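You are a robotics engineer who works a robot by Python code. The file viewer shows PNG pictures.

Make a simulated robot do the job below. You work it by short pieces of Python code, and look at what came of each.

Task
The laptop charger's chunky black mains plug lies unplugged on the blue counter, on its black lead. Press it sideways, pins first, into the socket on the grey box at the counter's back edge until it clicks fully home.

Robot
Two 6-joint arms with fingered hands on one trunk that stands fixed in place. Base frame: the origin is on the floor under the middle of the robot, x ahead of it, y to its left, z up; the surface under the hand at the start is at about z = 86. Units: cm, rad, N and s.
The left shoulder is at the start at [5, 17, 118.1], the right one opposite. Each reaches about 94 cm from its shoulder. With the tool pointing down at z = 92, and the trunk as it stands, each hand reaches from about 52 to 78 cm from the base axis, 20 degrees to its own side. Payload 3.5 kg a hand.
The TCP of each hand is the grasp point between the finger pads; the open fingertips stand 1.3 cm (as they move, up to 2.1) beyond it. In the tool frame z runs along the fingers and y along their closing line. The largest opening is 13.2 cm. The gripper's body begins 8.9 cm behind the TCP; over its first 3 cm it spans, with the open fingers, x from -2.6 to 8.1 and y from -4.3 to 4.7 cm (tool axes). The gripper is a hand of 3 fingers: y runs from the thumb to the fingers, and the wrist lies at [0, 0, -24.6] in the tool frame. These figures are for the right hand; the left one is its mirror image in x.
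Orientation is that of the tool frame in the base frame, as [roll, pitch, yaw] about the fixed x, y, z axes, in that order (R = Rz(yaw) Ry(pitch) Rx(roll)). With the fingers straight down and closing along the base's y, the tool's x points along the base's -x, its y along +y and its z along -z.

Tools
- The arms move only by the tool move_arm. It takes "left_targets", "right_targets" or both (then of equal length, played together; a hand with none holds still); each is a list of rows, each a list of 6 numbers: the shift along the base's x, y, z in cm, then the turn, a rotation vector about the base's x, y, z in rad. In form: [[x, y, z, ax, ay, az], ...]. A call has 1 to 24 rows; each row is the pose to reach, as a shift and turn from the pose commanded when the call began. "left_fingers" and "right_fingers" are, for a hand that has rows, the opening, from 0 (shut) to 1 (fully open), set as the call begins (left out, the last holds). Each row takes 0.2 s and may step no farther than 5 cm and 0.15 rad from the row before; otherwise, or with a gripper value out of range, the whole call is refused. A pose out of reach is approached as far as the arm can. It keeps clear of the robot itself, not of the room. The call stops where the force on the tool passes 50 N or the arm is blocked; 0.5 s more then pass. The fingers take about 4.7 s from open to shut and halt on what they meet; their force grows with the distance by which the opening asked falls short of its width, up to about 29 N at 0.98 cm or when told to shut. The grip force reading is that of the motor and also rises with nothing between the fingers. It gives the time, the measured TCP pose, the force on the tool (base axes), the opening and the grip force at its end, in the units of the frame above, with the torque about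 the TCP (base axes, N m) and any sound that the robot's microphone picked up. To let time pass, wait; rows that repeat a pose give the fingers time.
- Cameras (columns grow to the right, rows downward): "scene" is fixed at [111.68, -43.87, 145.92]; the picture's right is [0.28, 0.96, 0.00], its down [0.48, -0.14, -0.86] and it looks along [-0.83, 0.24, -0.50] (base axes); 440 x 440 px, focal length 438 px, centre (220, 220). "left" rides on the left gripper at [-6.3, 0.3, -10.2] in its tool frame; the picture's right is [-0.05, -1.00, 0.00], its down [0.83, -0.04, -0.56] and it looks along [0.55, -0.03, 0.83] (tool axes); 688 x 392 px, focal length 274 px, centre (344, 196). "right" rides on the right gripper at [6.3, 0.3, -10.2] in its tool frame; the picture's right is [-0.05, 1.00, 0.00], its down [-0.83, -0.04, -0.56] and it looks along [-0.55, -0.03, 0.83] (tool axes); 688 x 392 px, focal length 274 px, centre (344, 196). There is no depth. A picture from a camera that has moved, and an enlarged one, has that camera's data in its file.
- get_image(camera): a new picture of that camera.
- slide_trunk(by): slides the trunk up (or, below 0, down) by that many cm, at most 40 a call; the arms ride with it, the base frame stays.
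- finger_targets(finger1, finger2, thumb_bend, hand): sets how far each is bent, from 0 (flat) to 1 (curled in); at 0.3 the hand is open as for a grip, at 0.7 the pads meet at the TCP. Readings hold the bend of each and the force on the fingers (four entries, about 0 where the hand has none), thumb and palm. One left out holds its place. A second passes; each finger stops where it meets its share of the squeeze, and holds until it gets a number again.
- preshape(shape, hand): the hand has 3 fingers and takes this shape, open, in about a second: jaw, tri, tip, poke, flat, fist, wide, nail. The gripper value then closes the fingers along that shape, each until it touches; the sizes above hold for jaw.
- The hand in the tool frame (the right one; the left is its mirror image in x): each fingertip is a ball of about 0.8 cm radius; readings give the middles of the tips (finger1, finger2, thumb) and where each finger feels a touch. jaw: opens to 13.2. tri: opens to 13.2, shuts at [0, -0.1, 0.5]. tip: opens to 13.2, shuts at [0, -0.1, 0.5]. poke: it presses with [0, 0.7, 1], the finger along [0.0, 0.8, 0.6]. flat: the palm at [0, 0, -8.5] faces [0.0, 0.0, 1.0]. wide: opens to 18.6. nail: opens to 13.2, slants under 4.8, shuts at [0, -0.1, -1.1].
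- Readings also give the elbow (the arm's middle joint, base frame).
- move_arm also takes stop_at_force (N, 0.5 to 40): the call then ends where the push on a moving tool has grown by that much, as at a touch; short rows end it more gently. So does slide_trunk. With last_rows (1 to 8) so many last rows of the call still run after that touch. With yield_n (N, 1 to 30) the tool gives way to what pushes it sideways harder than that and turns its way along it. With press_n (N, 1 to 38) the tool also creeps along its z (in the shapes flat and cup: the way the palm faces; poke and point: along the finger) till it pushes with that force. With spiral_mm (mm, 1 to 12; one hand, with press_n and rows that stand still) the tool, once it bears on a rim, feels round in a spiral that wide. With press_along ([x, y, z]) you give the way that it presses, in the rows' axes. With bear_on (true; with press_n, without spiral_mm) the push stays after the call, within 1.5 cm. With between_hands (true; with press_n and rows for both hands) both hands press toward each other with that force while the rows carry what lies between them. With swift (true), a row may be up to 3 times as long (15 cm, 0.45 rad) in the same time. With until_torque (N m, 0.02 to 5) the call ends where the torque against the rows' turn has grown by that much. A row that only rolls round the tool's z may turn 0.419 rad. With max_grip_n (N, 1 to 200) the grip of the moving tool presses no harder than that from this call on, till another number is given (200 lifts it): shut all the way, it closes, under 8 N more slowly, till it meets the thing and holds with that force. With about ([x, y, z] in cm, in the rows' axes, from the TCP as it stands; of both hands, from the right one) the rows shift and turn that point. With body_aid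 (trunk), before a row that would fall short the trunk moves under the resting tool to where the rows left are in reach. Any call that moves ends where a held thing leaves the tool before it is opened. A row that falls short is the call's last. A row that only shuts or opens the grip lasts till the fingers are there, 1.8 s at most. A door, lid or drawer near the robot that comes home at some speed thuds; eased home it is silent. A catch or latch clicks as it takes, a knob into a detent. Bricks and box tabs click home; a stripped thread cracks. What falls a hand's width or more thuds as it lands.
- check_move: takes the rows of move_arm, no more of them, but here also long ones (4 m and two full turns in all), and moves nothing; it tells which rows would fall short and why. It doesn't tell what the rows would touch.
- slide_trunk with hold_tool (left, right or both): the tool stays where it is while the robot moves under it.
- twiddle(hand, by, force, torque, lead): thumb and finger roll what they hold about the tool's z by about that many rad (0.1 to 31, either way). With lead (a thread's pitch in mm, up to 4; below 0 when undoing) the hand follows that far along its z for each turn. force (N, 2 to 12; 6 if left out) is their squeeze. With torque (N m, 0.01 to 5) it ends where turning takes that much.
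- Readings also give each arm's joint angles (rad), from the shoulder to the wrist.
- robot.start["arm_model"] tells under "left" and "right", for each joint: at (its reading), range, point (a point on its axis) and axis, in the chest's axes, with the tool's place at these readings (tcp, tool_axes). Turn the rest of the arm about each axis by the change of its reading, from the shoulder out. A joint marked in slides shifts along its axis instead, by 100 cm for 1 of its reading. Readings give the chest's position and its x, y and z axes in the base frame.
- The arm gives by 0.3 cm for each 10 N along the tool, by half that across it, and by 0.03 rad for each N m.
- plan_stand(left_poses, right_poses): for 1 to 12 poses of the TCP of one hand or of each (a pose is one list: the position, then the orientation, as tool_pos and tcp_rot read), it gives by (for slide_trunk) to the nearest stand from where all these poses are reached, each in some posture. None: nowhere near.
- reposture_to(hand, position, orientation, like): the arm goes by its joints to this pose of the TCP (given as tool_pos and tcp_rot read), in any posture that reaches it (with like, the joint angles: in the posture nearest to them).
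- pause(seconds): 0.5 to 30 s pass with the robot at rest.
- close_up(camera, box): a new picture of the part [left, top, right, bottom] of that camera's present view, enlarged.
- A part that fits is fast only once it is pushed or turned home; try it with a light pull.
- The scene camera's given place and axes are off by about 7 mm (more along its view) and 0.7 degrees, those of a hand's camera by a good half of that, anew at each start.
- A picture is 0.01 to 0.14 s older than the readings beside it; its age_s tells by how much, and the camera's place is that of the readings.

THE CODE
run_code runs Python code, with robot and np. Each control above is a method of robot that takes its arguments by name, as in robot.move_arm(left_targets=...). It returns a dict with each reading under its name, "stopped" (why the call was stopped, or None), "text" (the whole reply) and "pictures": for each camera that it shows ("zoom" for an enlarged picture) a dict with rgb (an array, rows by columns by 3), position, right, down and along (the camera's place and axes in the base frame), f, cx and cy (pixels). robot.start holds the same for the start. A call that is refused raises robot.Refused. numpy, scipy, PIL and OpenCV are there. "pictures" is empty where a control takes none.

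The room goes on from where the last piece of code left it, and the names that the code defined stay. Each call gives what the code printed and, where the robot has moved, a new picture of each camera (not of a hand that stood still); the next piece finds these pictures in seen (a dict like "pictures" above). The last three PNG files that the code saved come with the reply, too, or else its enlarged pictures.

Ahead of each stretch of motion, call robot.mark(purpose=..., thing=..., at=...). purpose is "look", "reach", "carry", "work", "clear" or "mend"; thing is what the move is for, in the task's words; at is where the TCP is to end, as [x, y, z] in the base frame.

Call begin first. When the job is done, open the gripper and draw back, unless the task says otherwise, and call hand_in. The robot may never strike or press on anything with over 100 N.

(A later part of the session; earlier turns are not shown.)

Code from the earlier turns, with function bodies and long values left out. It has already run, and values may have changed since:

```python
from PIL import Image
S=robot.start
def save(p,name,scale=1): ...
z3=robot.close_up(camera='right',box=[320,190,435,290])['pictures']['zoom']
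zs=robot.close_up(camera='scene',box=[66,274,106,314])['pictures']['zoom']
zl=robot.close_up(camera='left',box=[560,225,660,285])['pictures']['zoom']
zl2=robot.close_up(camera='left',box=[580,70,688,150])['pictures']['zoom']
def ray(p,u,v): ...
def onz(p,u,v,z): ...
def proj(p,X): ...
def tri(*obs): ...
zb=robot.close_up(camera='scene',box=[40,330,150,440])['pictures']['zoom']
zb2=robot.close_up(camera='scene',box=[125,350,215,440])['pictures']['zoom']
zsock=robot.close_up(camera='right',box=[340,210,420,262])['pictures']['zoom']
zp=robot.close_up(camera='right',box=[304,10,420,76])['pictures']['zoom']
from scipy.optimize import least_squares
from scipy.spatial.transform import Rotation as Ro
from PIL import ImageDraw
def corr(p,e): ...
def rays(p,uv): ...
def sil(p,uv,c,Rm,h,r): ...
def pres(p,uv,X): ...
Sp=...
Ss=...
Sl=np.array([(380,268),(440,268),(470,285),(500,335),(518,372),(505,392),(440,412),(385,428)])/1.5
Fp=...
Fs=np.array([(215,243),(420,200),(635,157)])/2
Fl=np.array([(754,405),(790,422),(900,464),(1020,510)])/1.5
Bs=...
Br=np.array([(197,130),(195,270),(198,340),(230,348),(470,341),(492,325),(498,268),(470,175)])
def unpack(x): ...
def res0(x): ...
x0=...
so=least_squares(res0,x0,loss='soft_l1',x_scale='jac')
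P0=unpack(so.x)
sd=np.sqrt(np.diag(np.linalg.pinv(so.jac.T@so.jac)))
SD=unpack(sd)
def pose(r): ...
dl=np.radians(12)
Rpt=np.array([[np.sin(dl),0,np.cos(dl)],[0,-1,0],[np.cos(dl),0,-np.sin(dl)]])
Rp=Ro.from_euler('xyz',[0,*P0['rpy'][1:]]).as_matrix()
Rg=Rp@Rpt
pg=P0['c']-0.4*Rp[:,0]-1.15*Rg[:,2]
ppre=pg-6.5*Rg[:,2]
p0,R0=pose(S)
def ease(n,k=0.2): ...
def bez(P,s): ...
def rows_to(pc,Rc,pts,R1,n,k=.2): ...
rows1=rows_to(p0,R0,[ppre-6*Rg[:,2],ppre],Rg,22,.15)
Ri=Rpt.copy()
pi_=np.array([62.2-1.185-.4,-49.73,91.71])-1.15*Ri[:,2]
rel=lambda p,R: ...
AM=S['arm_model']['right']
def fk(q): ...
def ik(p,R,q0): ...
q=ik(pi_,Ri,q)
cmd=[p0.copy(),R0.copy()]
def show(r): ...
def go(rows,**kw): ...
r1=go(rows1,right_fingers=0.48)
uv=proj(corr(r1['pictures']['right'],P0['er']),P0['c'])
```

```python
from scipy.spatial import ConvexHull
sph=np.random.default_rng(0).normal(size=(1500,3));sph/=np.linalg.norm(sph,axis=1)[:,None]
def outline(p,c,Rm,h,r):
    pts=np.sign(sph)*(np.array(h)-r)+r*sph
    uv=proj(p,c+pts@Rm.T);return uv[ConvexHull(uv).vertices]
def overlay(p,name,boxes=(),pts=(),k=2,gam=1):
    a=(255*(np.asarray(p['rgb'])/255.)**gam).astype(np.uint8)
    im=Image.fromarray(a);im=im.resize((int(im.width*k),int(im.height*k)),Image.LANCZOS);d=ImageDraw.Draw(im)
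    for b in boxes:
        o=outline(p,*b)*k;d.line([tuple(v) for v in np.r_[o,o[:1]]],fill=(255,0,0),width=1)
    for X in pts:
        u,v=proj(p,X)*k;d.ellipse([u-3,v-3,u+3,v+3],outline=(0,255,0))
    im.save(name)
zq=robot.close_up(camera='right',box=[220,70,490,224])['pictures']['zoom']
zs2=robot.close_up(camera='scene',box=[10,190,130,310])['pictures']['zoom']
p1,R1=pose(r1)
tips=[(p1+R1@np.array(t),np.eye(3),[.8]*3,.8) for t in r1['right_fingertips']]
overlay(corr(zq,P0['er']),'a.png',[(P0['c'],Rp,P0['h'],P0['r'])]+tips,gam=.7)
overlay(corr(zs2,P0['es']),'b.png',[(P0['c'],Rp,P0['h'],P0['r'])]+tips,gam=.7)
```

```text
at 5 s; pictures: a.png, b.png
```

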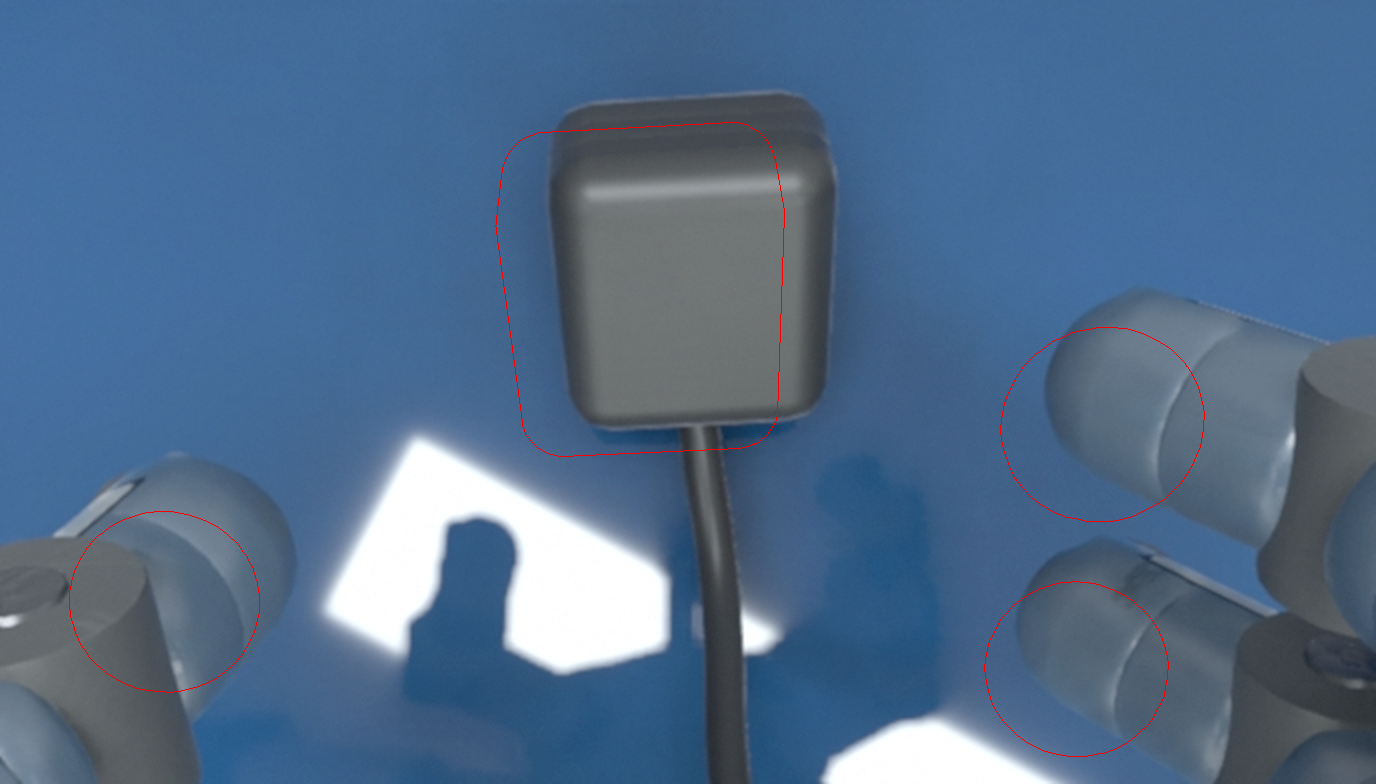

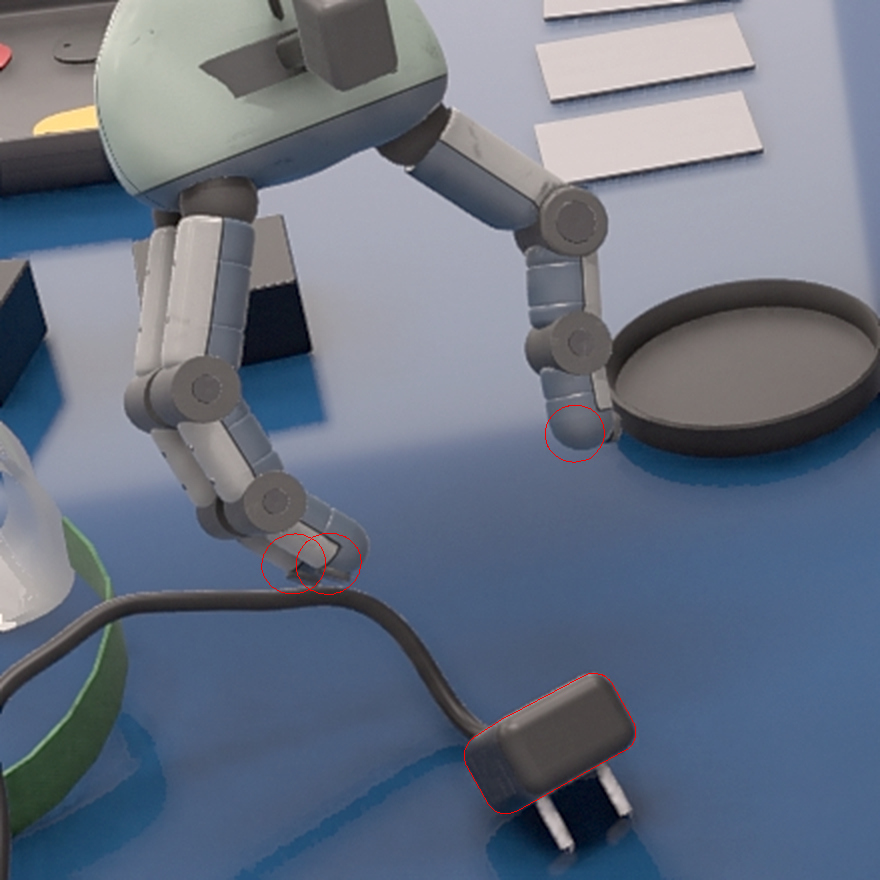

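```python
Sq=np.array([(550,190),(553,135),(565,112),(595,101),(690,96),(780,91),(808,100),(826,130),(836,180),(832,290),(826,390),(812,413),(785,421),(740,423),(640,428),(600,427),(578,412),(567,370),(558,280)])/2
Tq=[np.array([(1046,385),(1060,430),(1065,335)])/2,np.array([(1016,625),(1030,665),(1035,578)])/2,np.array([(297,565),(285,515),(285,615)])/2]
def res1(x):
    P=unpack(x);R=list(res0(x))
    Rp=Ro.from_euler('xyz',P['rpy']).as_matrix()
    R+=list(sil(corr(zq,P['er']),Sq,P['c'],Rp,P['h'],P['r'])/.03)
    for uv,t in zip(Tq,tips): R+=list(sil(corr(zq,P['er']),uv,*t)/.12)
    R+=list(sil(corr(zs2,P['es']),np.array([(549,422),(560,443),(580,450)])/2,*tips[2])/.12)
    R+=list(sil(corr(zs2,P['es']),np.array([(369,545),(358,570)])/2,*tips[0])/.12)
    return np.array(R)
so1=least_squares(res1,so.x,loss='soft_l1',x_scale='jac')
P1=unpack(so1.x);print(so1.cost,len(so1.fun))
SD=unpack(np.sqrt(np.diag(np.linalg.pinv(so1.jac.T@so1.jac))))
for k in P1: print(k,np.round(P1[k],3),'+-',np.round(SD[k],3))
print(so1.fun[180:].round(1))
Rp=Ro.from_euler('xyz',P1['rpy']).as_matrix()
overlay(corr(zq,P1['er']),'a.png',[(P1['c'],Rp,P1['h'],P1['r'])]+tips,gam=.7)
print('plug in tool',R1.T@(P1['c']-p1))
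```

```text
22.858219795010864 213
es [-0.849  0.23  -0.736 -0.003  0.003  0.001] +- [0.271 0.211 0.299 0.002 0.003 0.002]
er [-0.258  0.428  0.258  0.008  0.002 -0.001] +- [0.048 0.109 0.105 0.003 0.002 0.003]
el [-0.068 -0.088 -0.042 -0.001  0.    -0.001] +- [0.187 0.184 0.224 0.003 0.003 0.003]
zt 86.093 +- 0.115
c [ 37.668 -51.591  88.32 ] +- [0.037 0.019 0.106]
rpy [-0.003  0.848  0.54 ] +- [0.009 0.009 0.009]
h [1.189 1.772 1.997] +- [0.011 0.013 0.023]
r 0.578 +- 0.031
po -0.04 +- 0.059
pl 1.686 +- 0.023
bx 65.365 +- 0.104
by -50.004 +- 0.083
byaw -0.004 +- 0.004
fw 6.973 +- 0.026
fd 1.905 +- 0.015
sw 6.299 +- 0.026
sh 0.586 +- 0.04
dot [ 62.541 -37.983] +- [0.102 0.089]
hz 5.477 +- 0.044
ft 0.893 +- 0.029
fh 4.184 +- 0.024
bw 5.488 +- 0.024
bh 10.488 +- 0.057
fz 0.23 +- 0.034
hs 0.947 +- 0.011
[-0.4  0.3  0.9  0.1 -0.1 -0.1 -0.5 -0.3 -0.7 -0.   0.3  0.9  0.  -0.1 -0.  -0.4 -0.4 -0.1 -0.2 -0.4 -0.7 -0.4  0.4 -0.4  0.5  0.7  0.9  0.7  1.   0.4 -0.1
 -0.4 -0.9]
plug in tool [-0.125  0.54   8.094]
at 5 s; pictures: a.png
```

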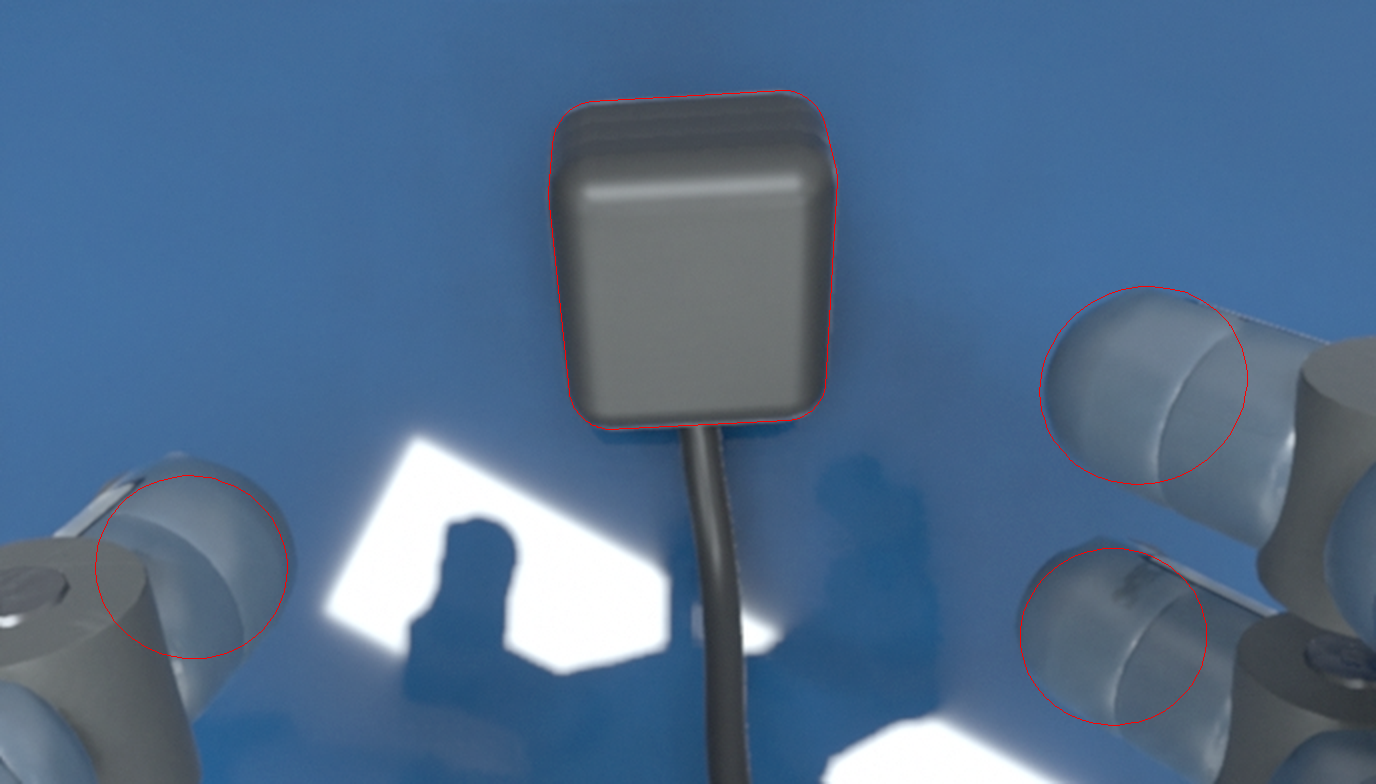

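```python
Rp=Ro.from_euler('xyz',[0,*P1['rpy'][1:]]).as_matrix()
Rg=Rp@Rpt
pg=P1['c']-0.3*Rp[:,0]-Rg@np.array([0,-0.05,0.47])
cmd[0]=p1.copy();cmd[1]=R1.copy()
robot.mark(purpose='reach',thing='mains plug',at=[float(v) for v in pg])
r2=go(rows_to(cmd[0],cmd[1],[pg-3.5*Rg[:,2],pg],Rg,7,.35),right_fingers=0.37)
p2,R2=pose(r2);print(pg,'plug in tool',R2.T@(P1['c']-p2))
zq2=robot.close_up(camera='right',box=[220,110,490,264])['pictures']['zoom']
zs3=robot.close_up(camera='scene',box=[45,245,119,319])['pictures']['zoom']
tips2=[(p2+R2@np.array(t),np.eye(3),[.8]*3,.8) for t in r2['right_fingertips']]
overlay(corr(zq2,P1['er']),'a.png',[(P1['c'],Rp,P1['h'],P1['r'])]+tips2,gam=.7)
overlay(corr(zs3,P1['es']),'b.png',[(P1['c'],Rp,P1['h'],P1['r'])]+tips2,gam=.7)
```

```text
t: 7.3
right_tool_pos: [37.29, -51.85, 89.08]
right_tcp_rot: [3.14, -0.51, 0.541]
right_contact_force: [-0.5, 0.8, 0.0]
right_ft_torque: [-0.02, 0.0, 0.01]
right_gripper_width: 4.84
right_grip_force: 0.0
right_shape: jaw
right_bend: [0.55, 0.55, 0.56]
right_finger forces: [0.0, 0.0, 0.0, 0.0, 0.0, 0.0]
right_fingertips: [[1.16, 3.29, 0.49], [-1.27, 3.33, 0.52], [-0.05, -3.24, 0.37]]
right_joint angles: [1.08, 1.41, 0.0, 0.051, 0.515, -1.454, -0.124]
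right_elbow: [22.19, -49.02, 112.0]
right joints allow a turn about the tool's z of: [3.142, -2.793]
trunk travel left (down, up): [-66.6, 4.4]
chest position: [0.04, 0.02, 118.06]
chest axes: [[1.0, 0.0, 0.0], [0.0, 1.0, 0.0007], [0.0, -0.0007, 1.0]]
[ 37.326 -51.855  88.955] plug in tool [ 0.029 -0.028  0.886]
at 7 s; pictures: scene, right, a.png, b.png
```

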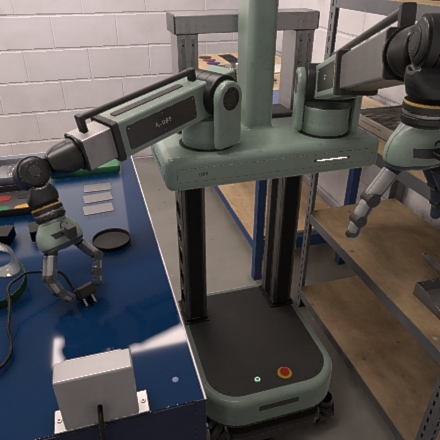

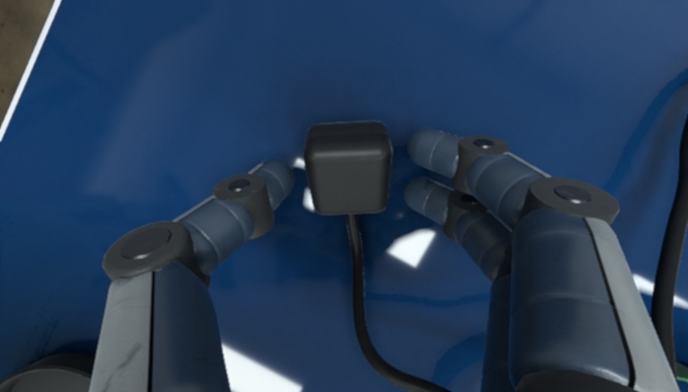

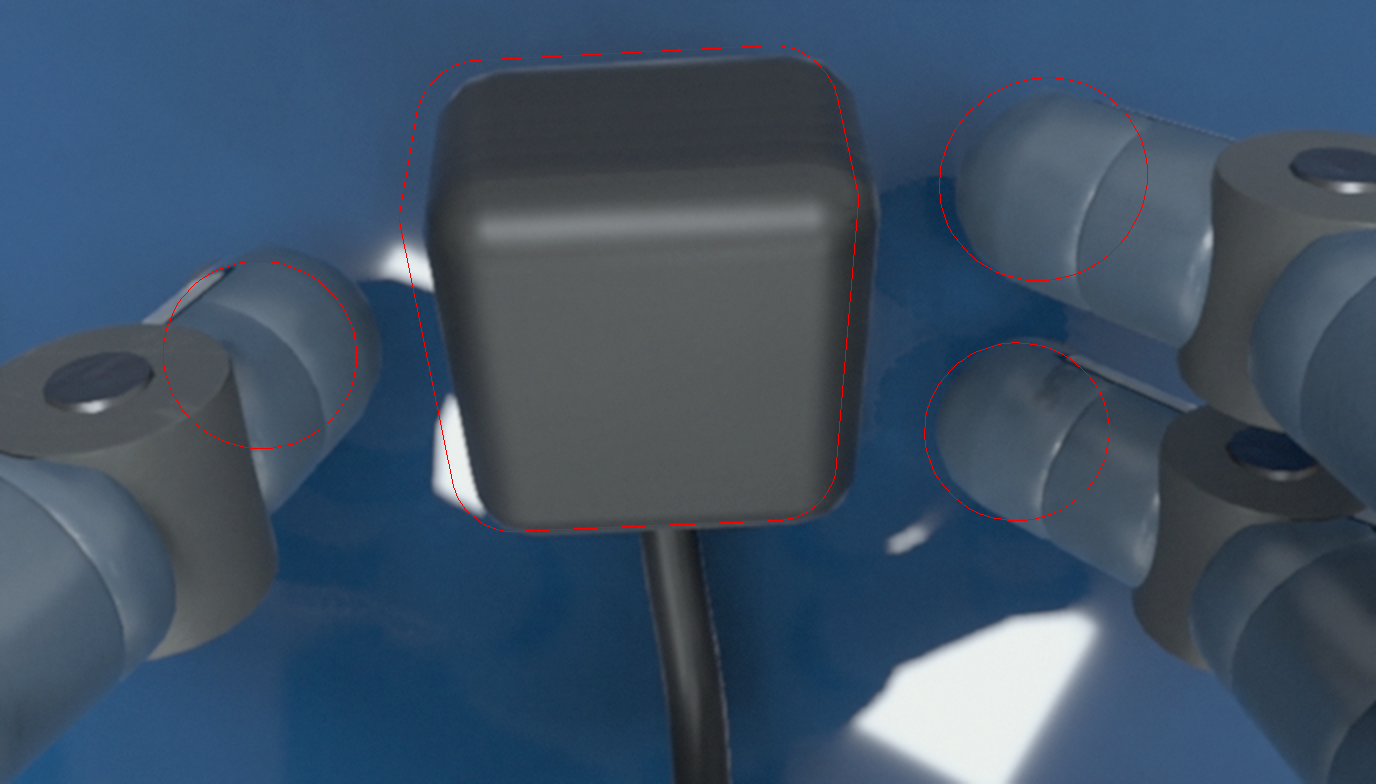

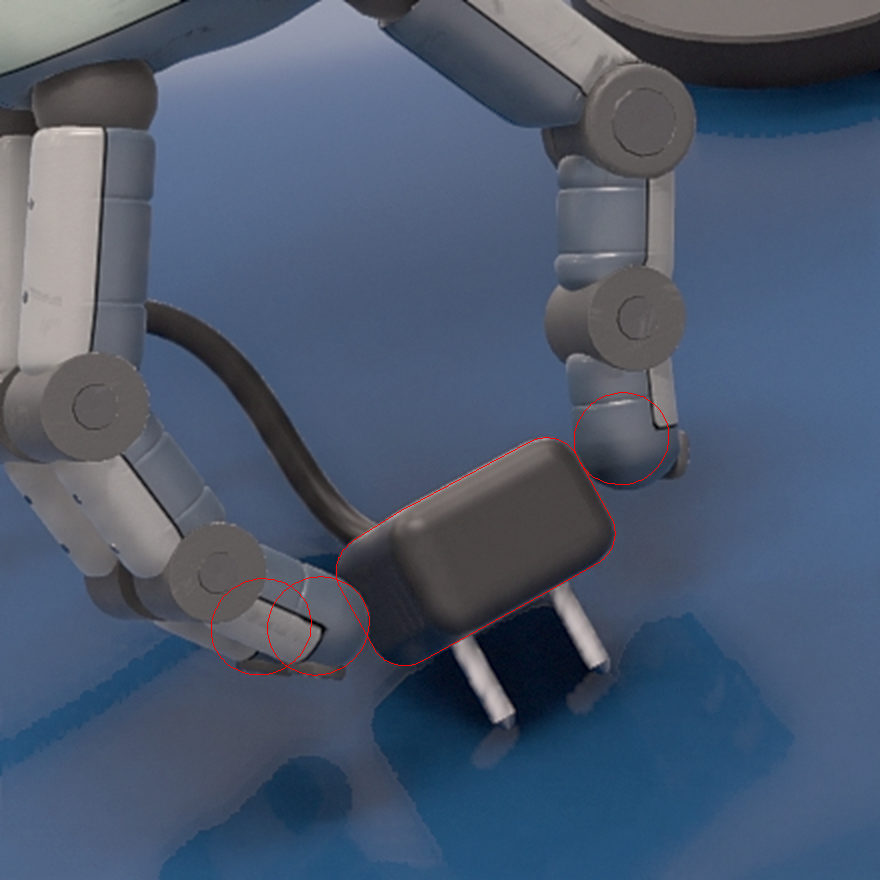

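```python
for (p,R),z in (((p0,R0),zp),((p1,R1),zq),((p2,R2),zq2)):
    print(R.T@(z['position']-p),R.T@z['right'],R.T@z['along'])
robot.mark(purpose='reach',thing='mains plug',at=[float(v) for v in pg])
r3=go([[0,0,0,0,0,0]],right_fingers=0.0)
p3,R3=pose(r3)
zq3=robot.close_up(camera='right',box=[220,110,490,264])['pictures']['zoom']
zs4=robot.close_up(camera='scene',box=[45,245,119,319])['pictures']['zoom']
tips3=[(p3+R3@np.array(t),np.eye(3),[.8]*3,.8) for t in r3['right_fingertips']]
overlay(corr(zq3,P1['er']),'a.png',[(P1['c'],Rp,P1['h'],P1['r'])]+tips3,gam=.7)
overlay(corr(zs4,P1['es']),'b.png',[(P1['c'],Rp,P1['h'],P1['r'])]+tips3,gam=.7)
```

```text
[  6.149   0.486 -10.115] [-0.054  0.999  0.002] [-0.554 -0.032  0.832]
[  6.383   0.302 -10.153] [-0.049  0.999  0.001] [-0.553 -0.028  0.833]
[ 6.209  0.493 -9.99 ] [-0.053  0.999 -0.001] [-0.553 -0.028  0.833]
t: 8.7
right_tool_pos: [37.29, -51.84, 89.05]
right_tcp_rot: [3.14, -0.51, 0.541]
right_contact_force: [-0.8, 0.3, 0.7]
right_mean force: [-0.2, 0.08, 0.22]
right_ft_torque: [0.0, -0.03, 0.01]
right_gripper_width: 3.1
right_grip_force: 29.2
right_shape: jaw
right_bend: [0.6, 0.6, 0.61]
right_finger forces: [14.1, 14.2, 0.0, 0.0, 28.3, 0.1]
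right_fingertips: [[1.24, 2.54, 0.49], [-1.17, 2.49, 0.46], [0.01, -2.23, 0.38]]
right_touch: [[1.19, 1.98, 0.52], [-1.21, 1.98, 0.47], [-0.02, -1.53, 0.38]]
right_joint angles: [1.08, 1.41, 0.0, 0.051, 0.515, -1.452, -0.124]
right_elbow: [22.19, -49.02, 112.0]
right joints allow a turn about the tool's z of: [3.142, -2.793]
trunk travel left (down, up): [-66.6, 4.4]
chest position: [0.04, 0.01, 118.06]
chest axes: [[1.0, 0.0, 0.0], [0.0, 1.0, 0.0007], [0.0, -0.0007, 1.0]]
at 9 s; pictures: scene, right, a.png, b.png
```

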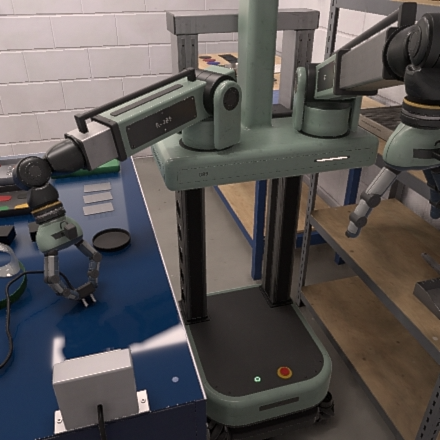

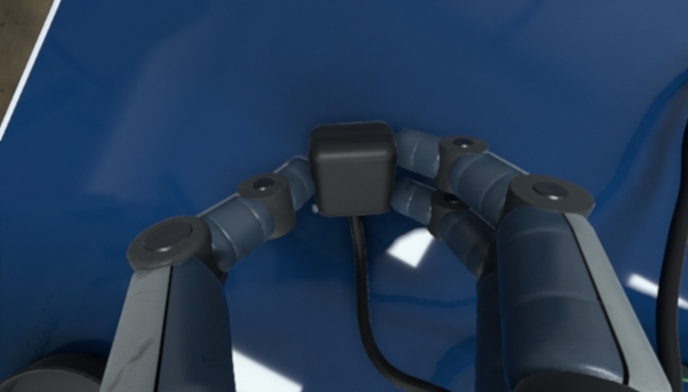

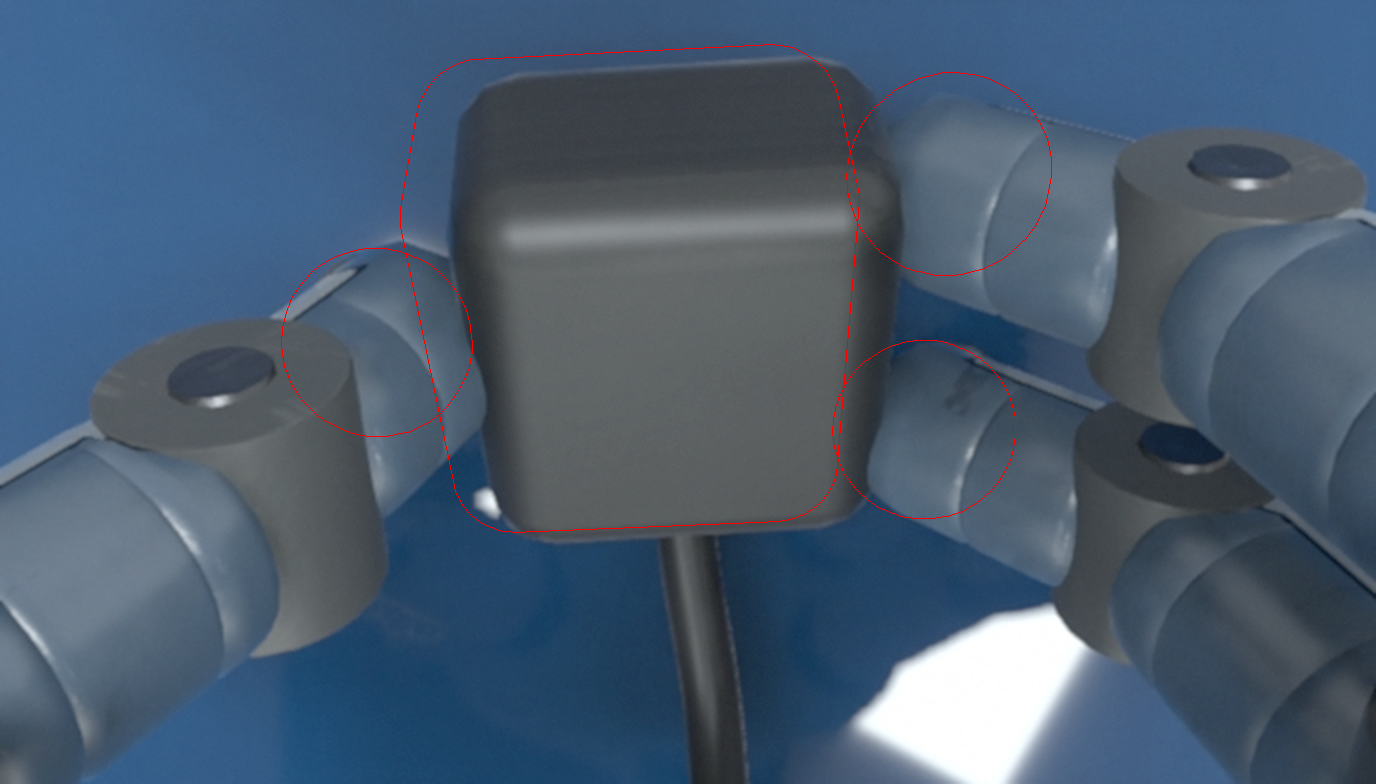

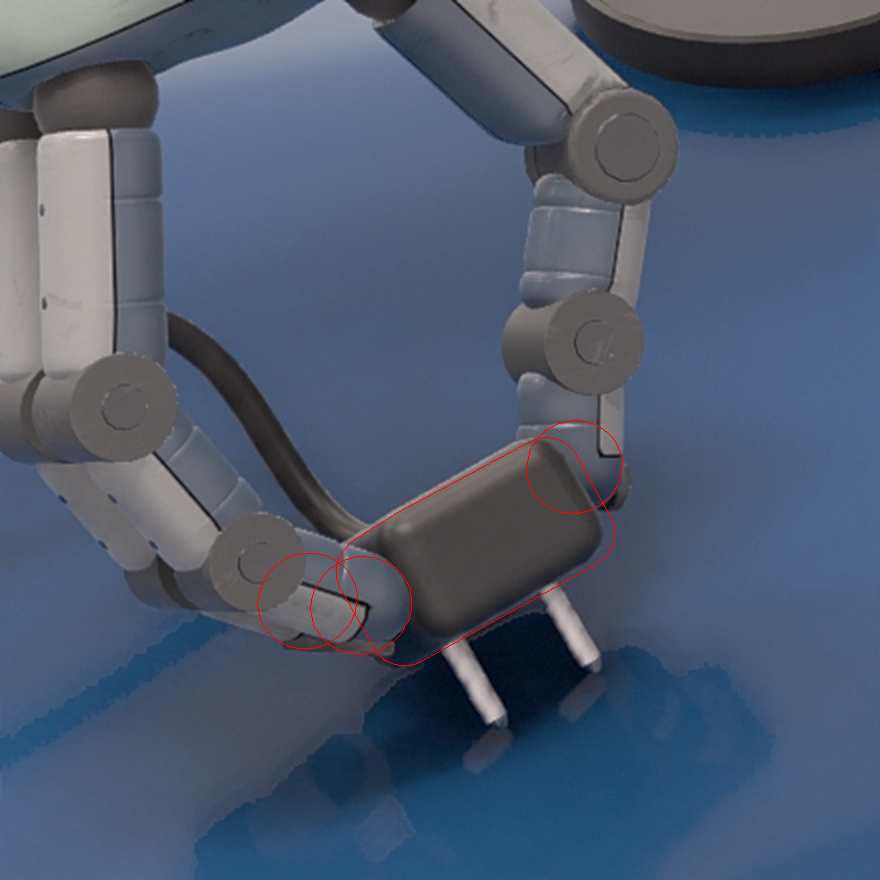

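```python
ct=np.array([0.0,0.2,0.8])     # plug centre in tool
H=np.array([P1['bx']-P1['fd']-P1['ft'],P1['by'],P1['zt']+P1['hz']]);print('holes',H)
Ri=Rpt.copy()
pa=H-[7.7,0,0]-Ri@ct
rows=rows_to(cmd[0],cmd[1],[cmd[0]+[0,0,6],pa+[-7,0,1],pa],Ri,16,.25)
ck=robot.check_move(right_targets=rows)['text'];print(ck)
if ck.startswith('every row'):
    robot.mark(purpose='carry',thing='mains plug',at=[float(v) for v in pa])
    r4=go(rows)
    p4,R4=pose(r4);print(cmd[0],Ro.from_matrix(R4@cmd[1].T).as_rotvec())
    zq4=robot.close_up(camera='right',box=[220,110,490,264])['pictures']['zoom']
    zk4=robot.close_up(camera='right',box=[200,0,490,165])['pictures']['zoom']
    u,v=proj(corr(S['pictures']['scene'],P1['es']),p4+R4@ct)
    zs5=robot.close_up(camera='scene',box=[int(u-37),int(v-30),int(u+37),int(v+44)])['pictures']['zoom']
    pb=(p4+R4@ct,R4@Rpt.T,P1['h'],P1['r'])
    overlay(corr(zq4,P1['er']),'a.png',gam=.7)
    overlay(corr(zk4,P1['er']),'b.png',pts=[H+[0,.95,0],H-[0,.95,0]])
    overlay(corr(zs5,P1['es']),'c.png',gam=.7)
```

```text
holes [ 62.568 -50.004  91.57 ]
every row is in reach
right fingertips at the last pose, as now bent (base frame): [[54.8, -52.4, 92.9], [54.3, -52.4, 90.6], [54.3, -47.7, 91.8]]
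t: 12.4
right_tool_pos: [54.1, -49.8, 91.85]
right_tcp_rot: [3.123, -1.357, 0.016]
right_contact_force: [-0.2, 0.9, -0.6]
right_ft_torque: [0.0, 0.02, -0.05]
right_gripper_width: 3.11
right_grip_force: 29.1
right_shape: jaw
right_bend: [0.6, 0.6, 0.61]
right_finger forces: [14.3, 14.1, 0.1, 0.0, 28.5, 0.0]
right_fingertips: [[1.24, 2.54, 0.49], [-1.17, 2.49, 0.46], [0.01, -2.2, 0.35]]
right_touch: [[1.18, 2.07, 0.56], [-1.19, 2.05, 0.51], [0.02, -1.6, 0.33]]
right_joint angles: [0.918, 1.098, 0.0, 0.042, 1.677, -0.892, -0.442]
right_elbow: [24.51, -42.52, 101.9]
right joints allow a turn about the tool's z of: [3.316, -2.443]
trunk travel left (down, up): [-66.6, 4.4]
chest position: [0.05, 0.03, 118.06]
chest axes: [[1.0, 0.0, -0.0001], [0.0, 1.0, 0.0006], [0.0001, -0.0006, 1.0]]
[ 54.085 -49.804  91.737] [-0.004  0.004 -0.002]
at 12 s; pictures: scene, right, a.png, b.png, c.png
```

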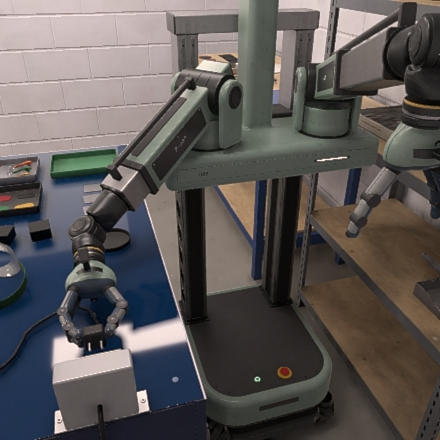

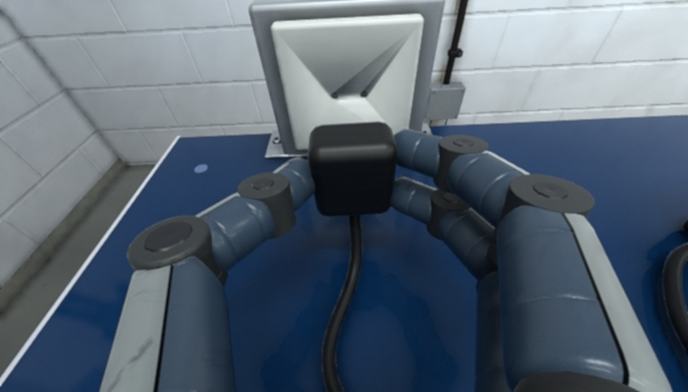

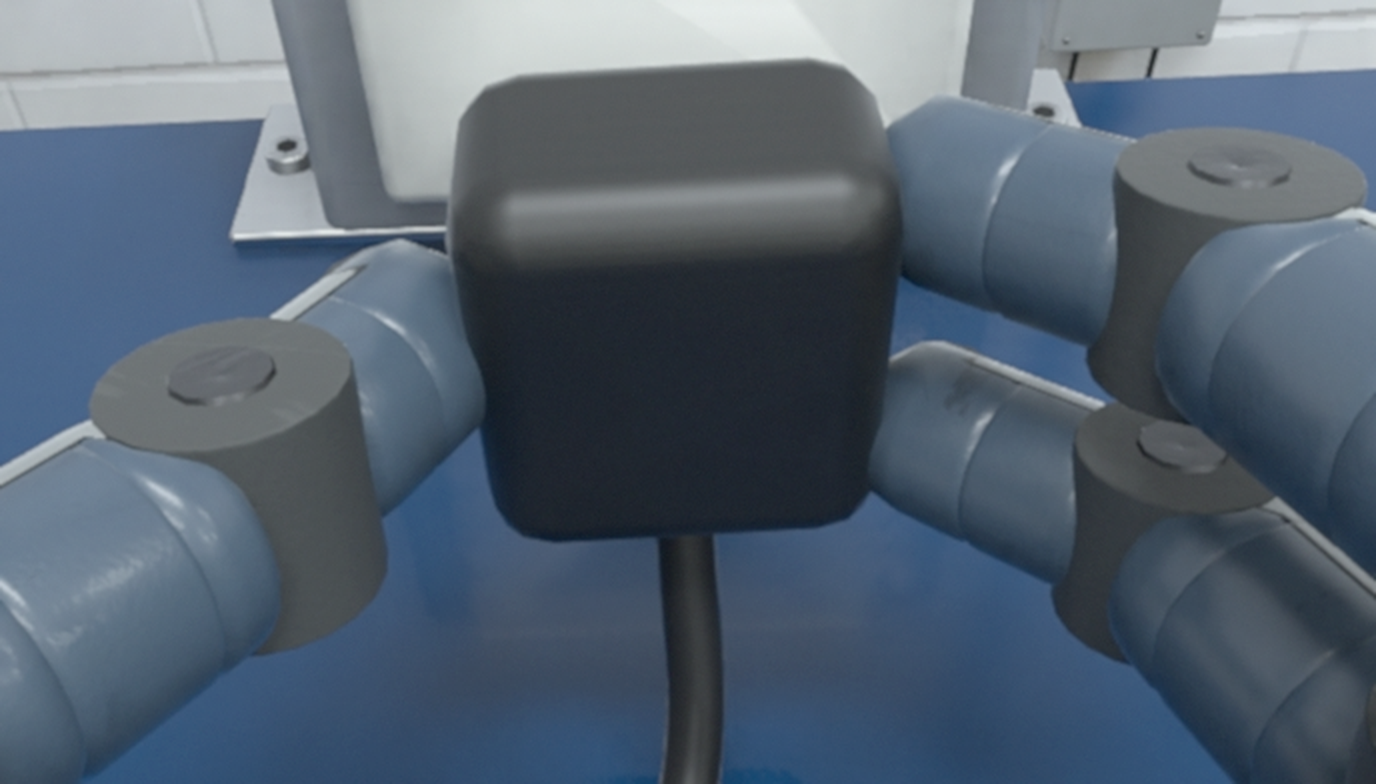

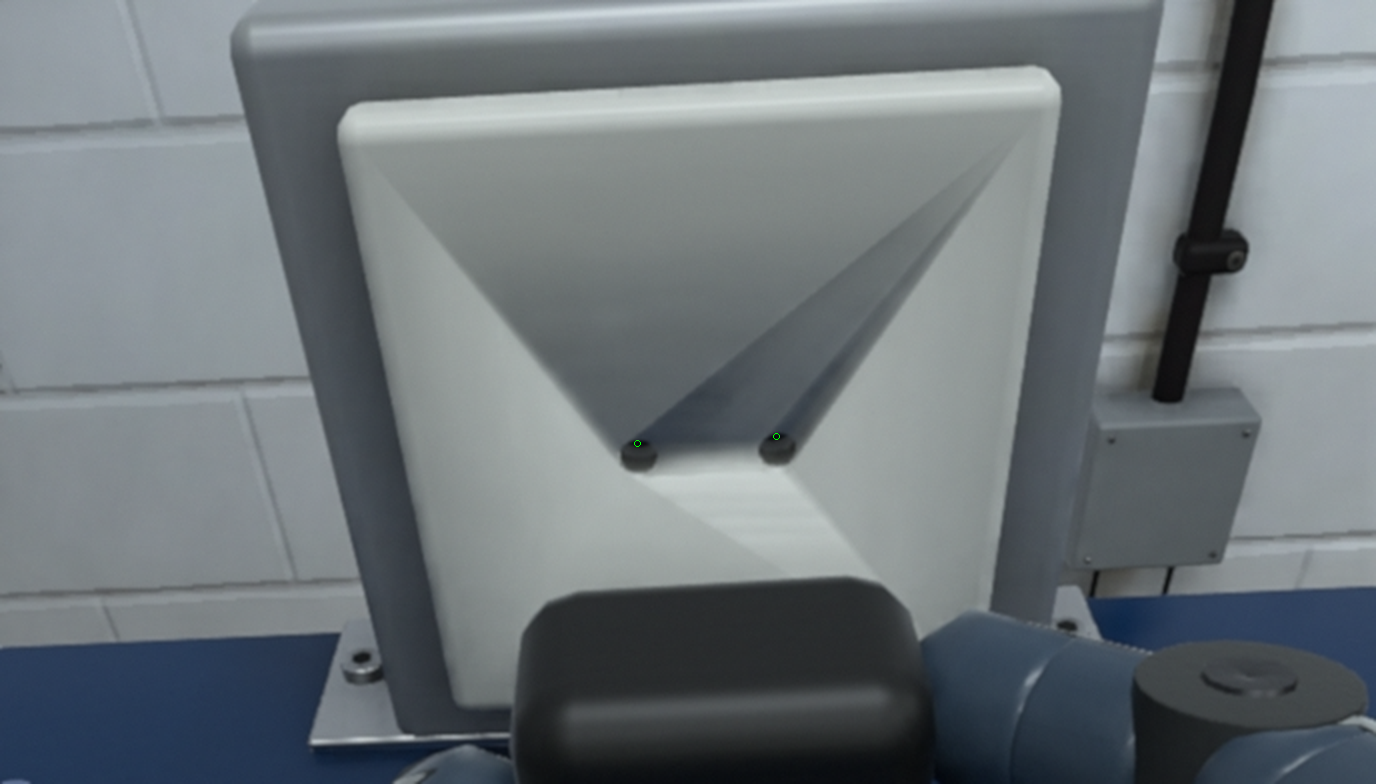

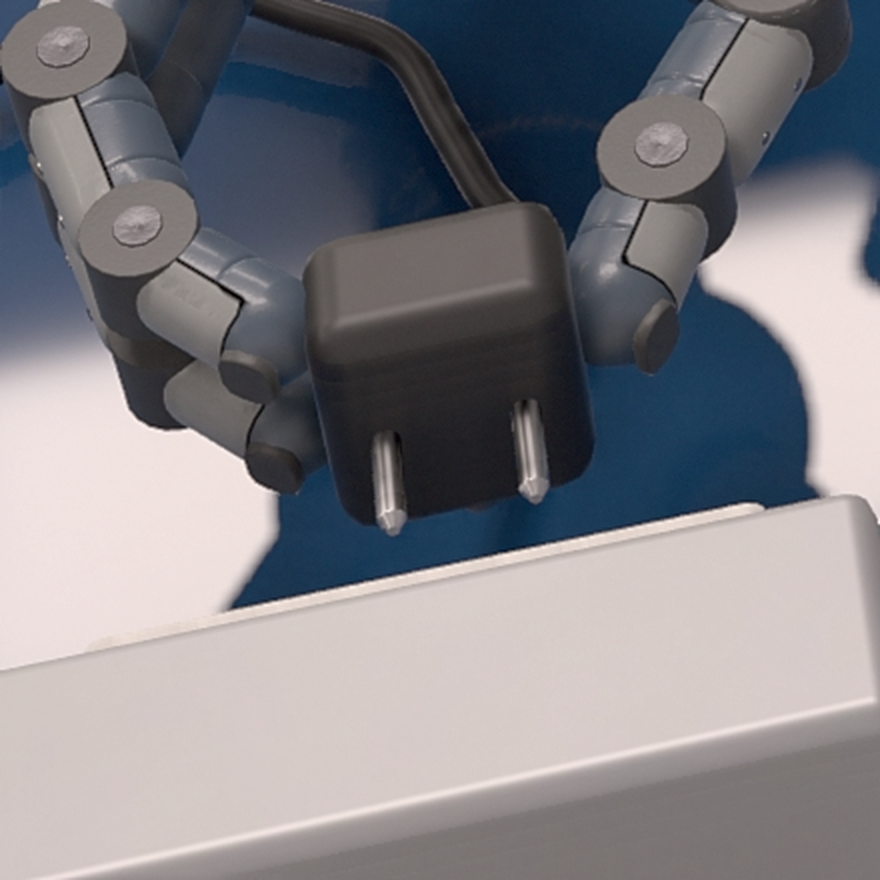

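```python
Sq4=np.array([(447,220),(452,165),(460,118),(486,86),(520,75),(660,66),(810,59),(848,69),(878,101),(893,160),(903,205),(895,310),(866,497),(848,518),(818,527),(740,531),(610,539),(553,541),(520,533),(496,505),(486,440),(462,310)])/2
Fk4=np.array([(339,130),(360,103),(700,85),(1035,66),(1060,90),(1030,340),(995,580),(380,350),(440,640),(470,709)])/2
Bk4=np.array([(232,45),(300,345),(395,715),(1160,15),(1105,320),(1058,580)])/2
Ss5=np.array([(304,275),(312,256),(335,240),(430,220),(520,202),(545,206),(560,230),(578,330),(594,430),(591,460),(575,480),(440,511),(370,525),(348,515),(333,475),(315,385)])/2
zp_,z3_,zsock_,zq_=zp,z3,zsock,zq
N0=len(x0)
def res2(x):
    global zp,z3,zsock,zq
    P=unpack(x);n0,n1,n4=x[N0:N0+6],x[N0+6:N0+12],x[N0+12:N0+18];c=x[N0+18:N0+21];Rn=Ro.from_euler('xyz',x[N0+21:N0+24]).as_matrix()
    zp,z3,zsock,zq=corr(zp_,n0),corr(z3_,n0),corr(zsock_,n0),corr(zq_,n1)
    R=list(res1(x[:N0]))
    zp,z3,zsock,zq=zp_,z3_,zsock_,zq_
    for n in(n0,n1,n4): R+=list(n/np.array([.08]*3+[.002]*3))
    c4=lambda p:corr(corr(p,n4),P['er']);cs=corr(zs5,P['es'])
    R+=list(sil(c4(zq4),Sq4,c,Rn,P['h'],P['r'])/.02)+list(sil(cs,Ss5,c,Rn,P['h'],P['r'])/.03)
    for uv,l,sg in(((393,529),P['pl'],-1),((536,497),P['pl'],1),((386,441),0,-1),((527,409),0,1)):
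        R+=list(pres(cs,np.array(uv)/2,c+Rn@[P['h'][0]+l,sg*P['hs'],P['po']])/.03)
    Rb=Ro.from_euler('z',P['byaw']).as_matrix();O=np.array([P['bx'],P['by'],P['zt']]);W=lambda v:O+Rb@np.array(v);fz=P['fz'];k=c4(zk4)
    for uv,X,s in(((639,455),W([-P['fd']-P['ft'],P['hs'],P['hz']]),.02),((777,448),W([-P['fd']-P['ft'],-P['hs'],P['hz']]),.02),((310,741),W([-P['fd'],P['fw'],fz]),.04),((346,622),W([P['fd'],P['fw'],fz]),.04),((1078,587),W([P['fd'],-P['fw'],fz]),.04),((362,658),W([0,P['sw'],P['sh']]),.03),((1067,626),W([0,-P['sw'],P['sh']]),.03)):
        R+=list(pres(k,np.array(uv)/2,X)/s)
    R+=list(sil(k,Fk4,W([-P['fd']-P['ft']/2,0,P['hz']]),Rb,[P['ft']/2,P['fh'],P['fh']],.25)/.04)
    R+=list(sil(k,Bk4,W([0,0,P['bh']/2]),Rb,[P['fd'],P['bw'],P['bh']/2],.4)/.05)
    return np.array(R)
so2=least_squares(res2,np.r_[so1.x,np.zeros(18),p4+R4@ct,0,0,0],loss='soft_l1',x_scale='jac')
P2=unpack(so2.x);print(so2.cost,len(so2.fun))
C=np.linalg.pinv(so2.jac.T@so2.jac);sd=np.sqrt(np.diag(C));SD=unpack(sd)
for k in P2: print(k,np.round(P2[k],3),'+-',np.round(SD[k],3))
print(so2.x[N0:].reshape(-1,6),sd[-6:]);print(so2.fun[231:].round(1))
c4=so2.x[-6:-3];Rp4=Ro.from_euler('xyz',so2.x[-3:]).as_matrix()
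Rb=Ro.from_euler('z',P2['byaw']).as_matrix()
H=np.array([P2['bx'],P2['by'],P2['zt']])+Rb@[-P2['fd']-P2['ft'],0,P2['hz']]
tip4=c4+Rp4@[P2['h'][0]+P2['pl'],0,P2['po']]
print('H',H,'tip',tip4,H-tip4,'plug in tool',R4.T@(c4-p4))
```

```text
32.64996640595582 318
es [-0.769  0.303 -0.673 -0.002  0.002 -0.   ] +- [0.22  0.198 0.277 0.002 0.002 0.002]
er [-0.282  0.308  0.267  0.005  0.002 -0.001] +- [0.067 0.089 0.093 0.003 0.002 0.002]
el [-0.083 -0.085  0.021 -0.002  0.    -0.002] +- [0.184 0.183 0.201 0.002 0.003 0.003]
zt 86.075 +- 0.104
c [ 37.638 -51.564  88.313] +- [0.059 0.041 0.1  ]
rpy [-0.003  0.85   0.543] +- [0.009 0.009 0.009]
h [1.185 1.772 1.986] +- [0.01  0.01  0.018]
r 0.58 +- 0.023
po -0.04 +- 0.036
pl 1.691 +- 0.021
bx 65.327 +- 0.096
by -49.942 +- 0.07
byaw -0.002 +- 0.003
fw 6.971 +- 0.026
fd 1.905 +- 0.014
sw 6.294 +- 0.025
sh 0.587 +- 0.035
dot [ 62.488 -37.931] +- [0.095 0.079]
hz 5.447 +- 0.041
ft 0.884 +- 0.028
fh 4.191 +- 0.021
bw 5.489 +- 0.023
bh 10.46 +- 0.058
fz 0.216 +- 0.032
hs 0.948 +- 0.008
[[  0.049  -0.006   0.027   0.001   0.     -0.001]
 [ -0.017   0.067   0.017  -0.001  -0.      0.   ]
 [ -0.059  -0.023  -0.034   0.      0.      0.001]
 [ 54.827 -49.885  91.646  -0.003   0.003   0.022]] [0.076 0.056 0.095 0.006 0.014 0.006]
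[ 0.5  0.6  0.3  0.1 -0.2  0.  -0.8 -0.5  1.1  0.2 -0.5  0.3 -0.5  0.4 -0.  -0.3 -0.  -0.6  0.2  0.1 -1.3 -0.8 -0.3 -0.3 -0.7 -0.6 -0.7  0.4 -0.5 -0.3  0.2
 -0.3 -0.3 -1.3 -0.6  0.1  0.3 -0.1  0.   0.2 -0.1  0.2 -0.2 -0.2 -0.2  0.2  0.2  0.3 -0.6 -0.2 -0.1  0.4 -0.3 -0.2 -0.1 -0.5 -0.2  0.2 -0.1  0.7 -0.7  0.8
  0.  -0.1  0.1 -0.1  0.1 -0.1 -0.3 -0.3 -0.4 -0.3 -0.5 -0.7 -0.5  0.1  1.4  1.1  0.8  0.9  0.  -0.3  1.   0.2 -0.   0.   0. ]
H [ 62.538 -49.935  91.522] tip [ 57.703 -49.823  91.596] [ 4.835 -0.113 -0.074] plug in tool [-0.046  0.083  0.754]
at 12 s; pictures: none, as the robot has not moved
```

```python
dR=Rb@Rp4.T
tgt=H-Rb@[0.6,0,0]
dp=(tgt-dR@(tip4-p4))-p4
print(dp,Ro.from_matrix(dR).as_rotvec())
pb_=cmd[0]+dp
robot.mark(purpose='carry',thing='mains plug',at=[float(v) for v in pb_])
r5=go(rows_to(cmd[0],cmd[1],[pb_-[2,0,0],pb_],dR@cmd[1],6,.35))
p5,R5=pose(r5);print(cmd[0],Ro.from_matrix(R5@cmd[1].T).as_rotvec())
zk5=robot.close_up(camera='right',box=[165,20,525,225])['pictures']['zoom']
plate=(H+Rb@[P2['ft']/2,0,0],Rb,[P2['ft']/2,P2['fh'],P2['fh']],.25)
# camera pose expected if the plug is exactly on the axis
k4=corr(corr(zk4,so2.x[N0+12:N0+18]),P2['er'])
def camexp(z,tip):
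    q=dict(z);q['position']=tip+dR@(k4['position']-tip4)
    for k in('right','down','along'): q[k]=dR@k4[k]
    return q
e5=camexp(zk5,tgt)
overlay(e5,'a.png',[plate,(tgt+dR@(c4-tip4),Rb,P2['h'],P2['r'])])
```

```text
[ 4.236 -0.024 -0.086] [ 0.003 -0.003 -0.024]
t: 14.0
right_tool_pos: [58.33, -49.79, 91.79]
right_tcp_rot: [3.124, -1.364, -0.003]
right_contact_force: [-0.9, 0.6, -0.8]
right_ft_torque: [0.05, -0.01, 0.0]
right_gripper_width: 3.1
right_grip_force: 29.0
right_shape: jaw
right_bend: [0.6, 0.6, 0.61]
right_finger forces: [14.7, 13.7, 0.0, 0.1, 28.5, 0.1]
right_fingertips: [[1.14, 2.41, 0.46], [-1.17, 2.49, 0.46], [0.01, -2.2, 0.35]]
right_touch: [[1.23, 1.91, 0.47], [-1.22, 1.95, 0.49], [0.02, -1.69, 0.4]]
right_joint angles: [0.834, 1.119, 0.0, 0.063, 1.721, -0.805, -0.435]
right_elbow: [28.19, -42.51, 101.47]
right joints allow a turn about the tool's z of: [3.316, -2.443]
trunk travel left (down, up): [-66.6, 4.4]
chest position: [0.05, 0.02, 118.06]
chest axes: [[1.0, 0.0, -0.0001], [0.0, 1.0, 0.0006], [0.0001, -0.0006, 1.0]]
[ 58.321 -49.828  91.651] [-0.006  0.001  0.004]
at 14 s; pictures: scene, right, a.png
```

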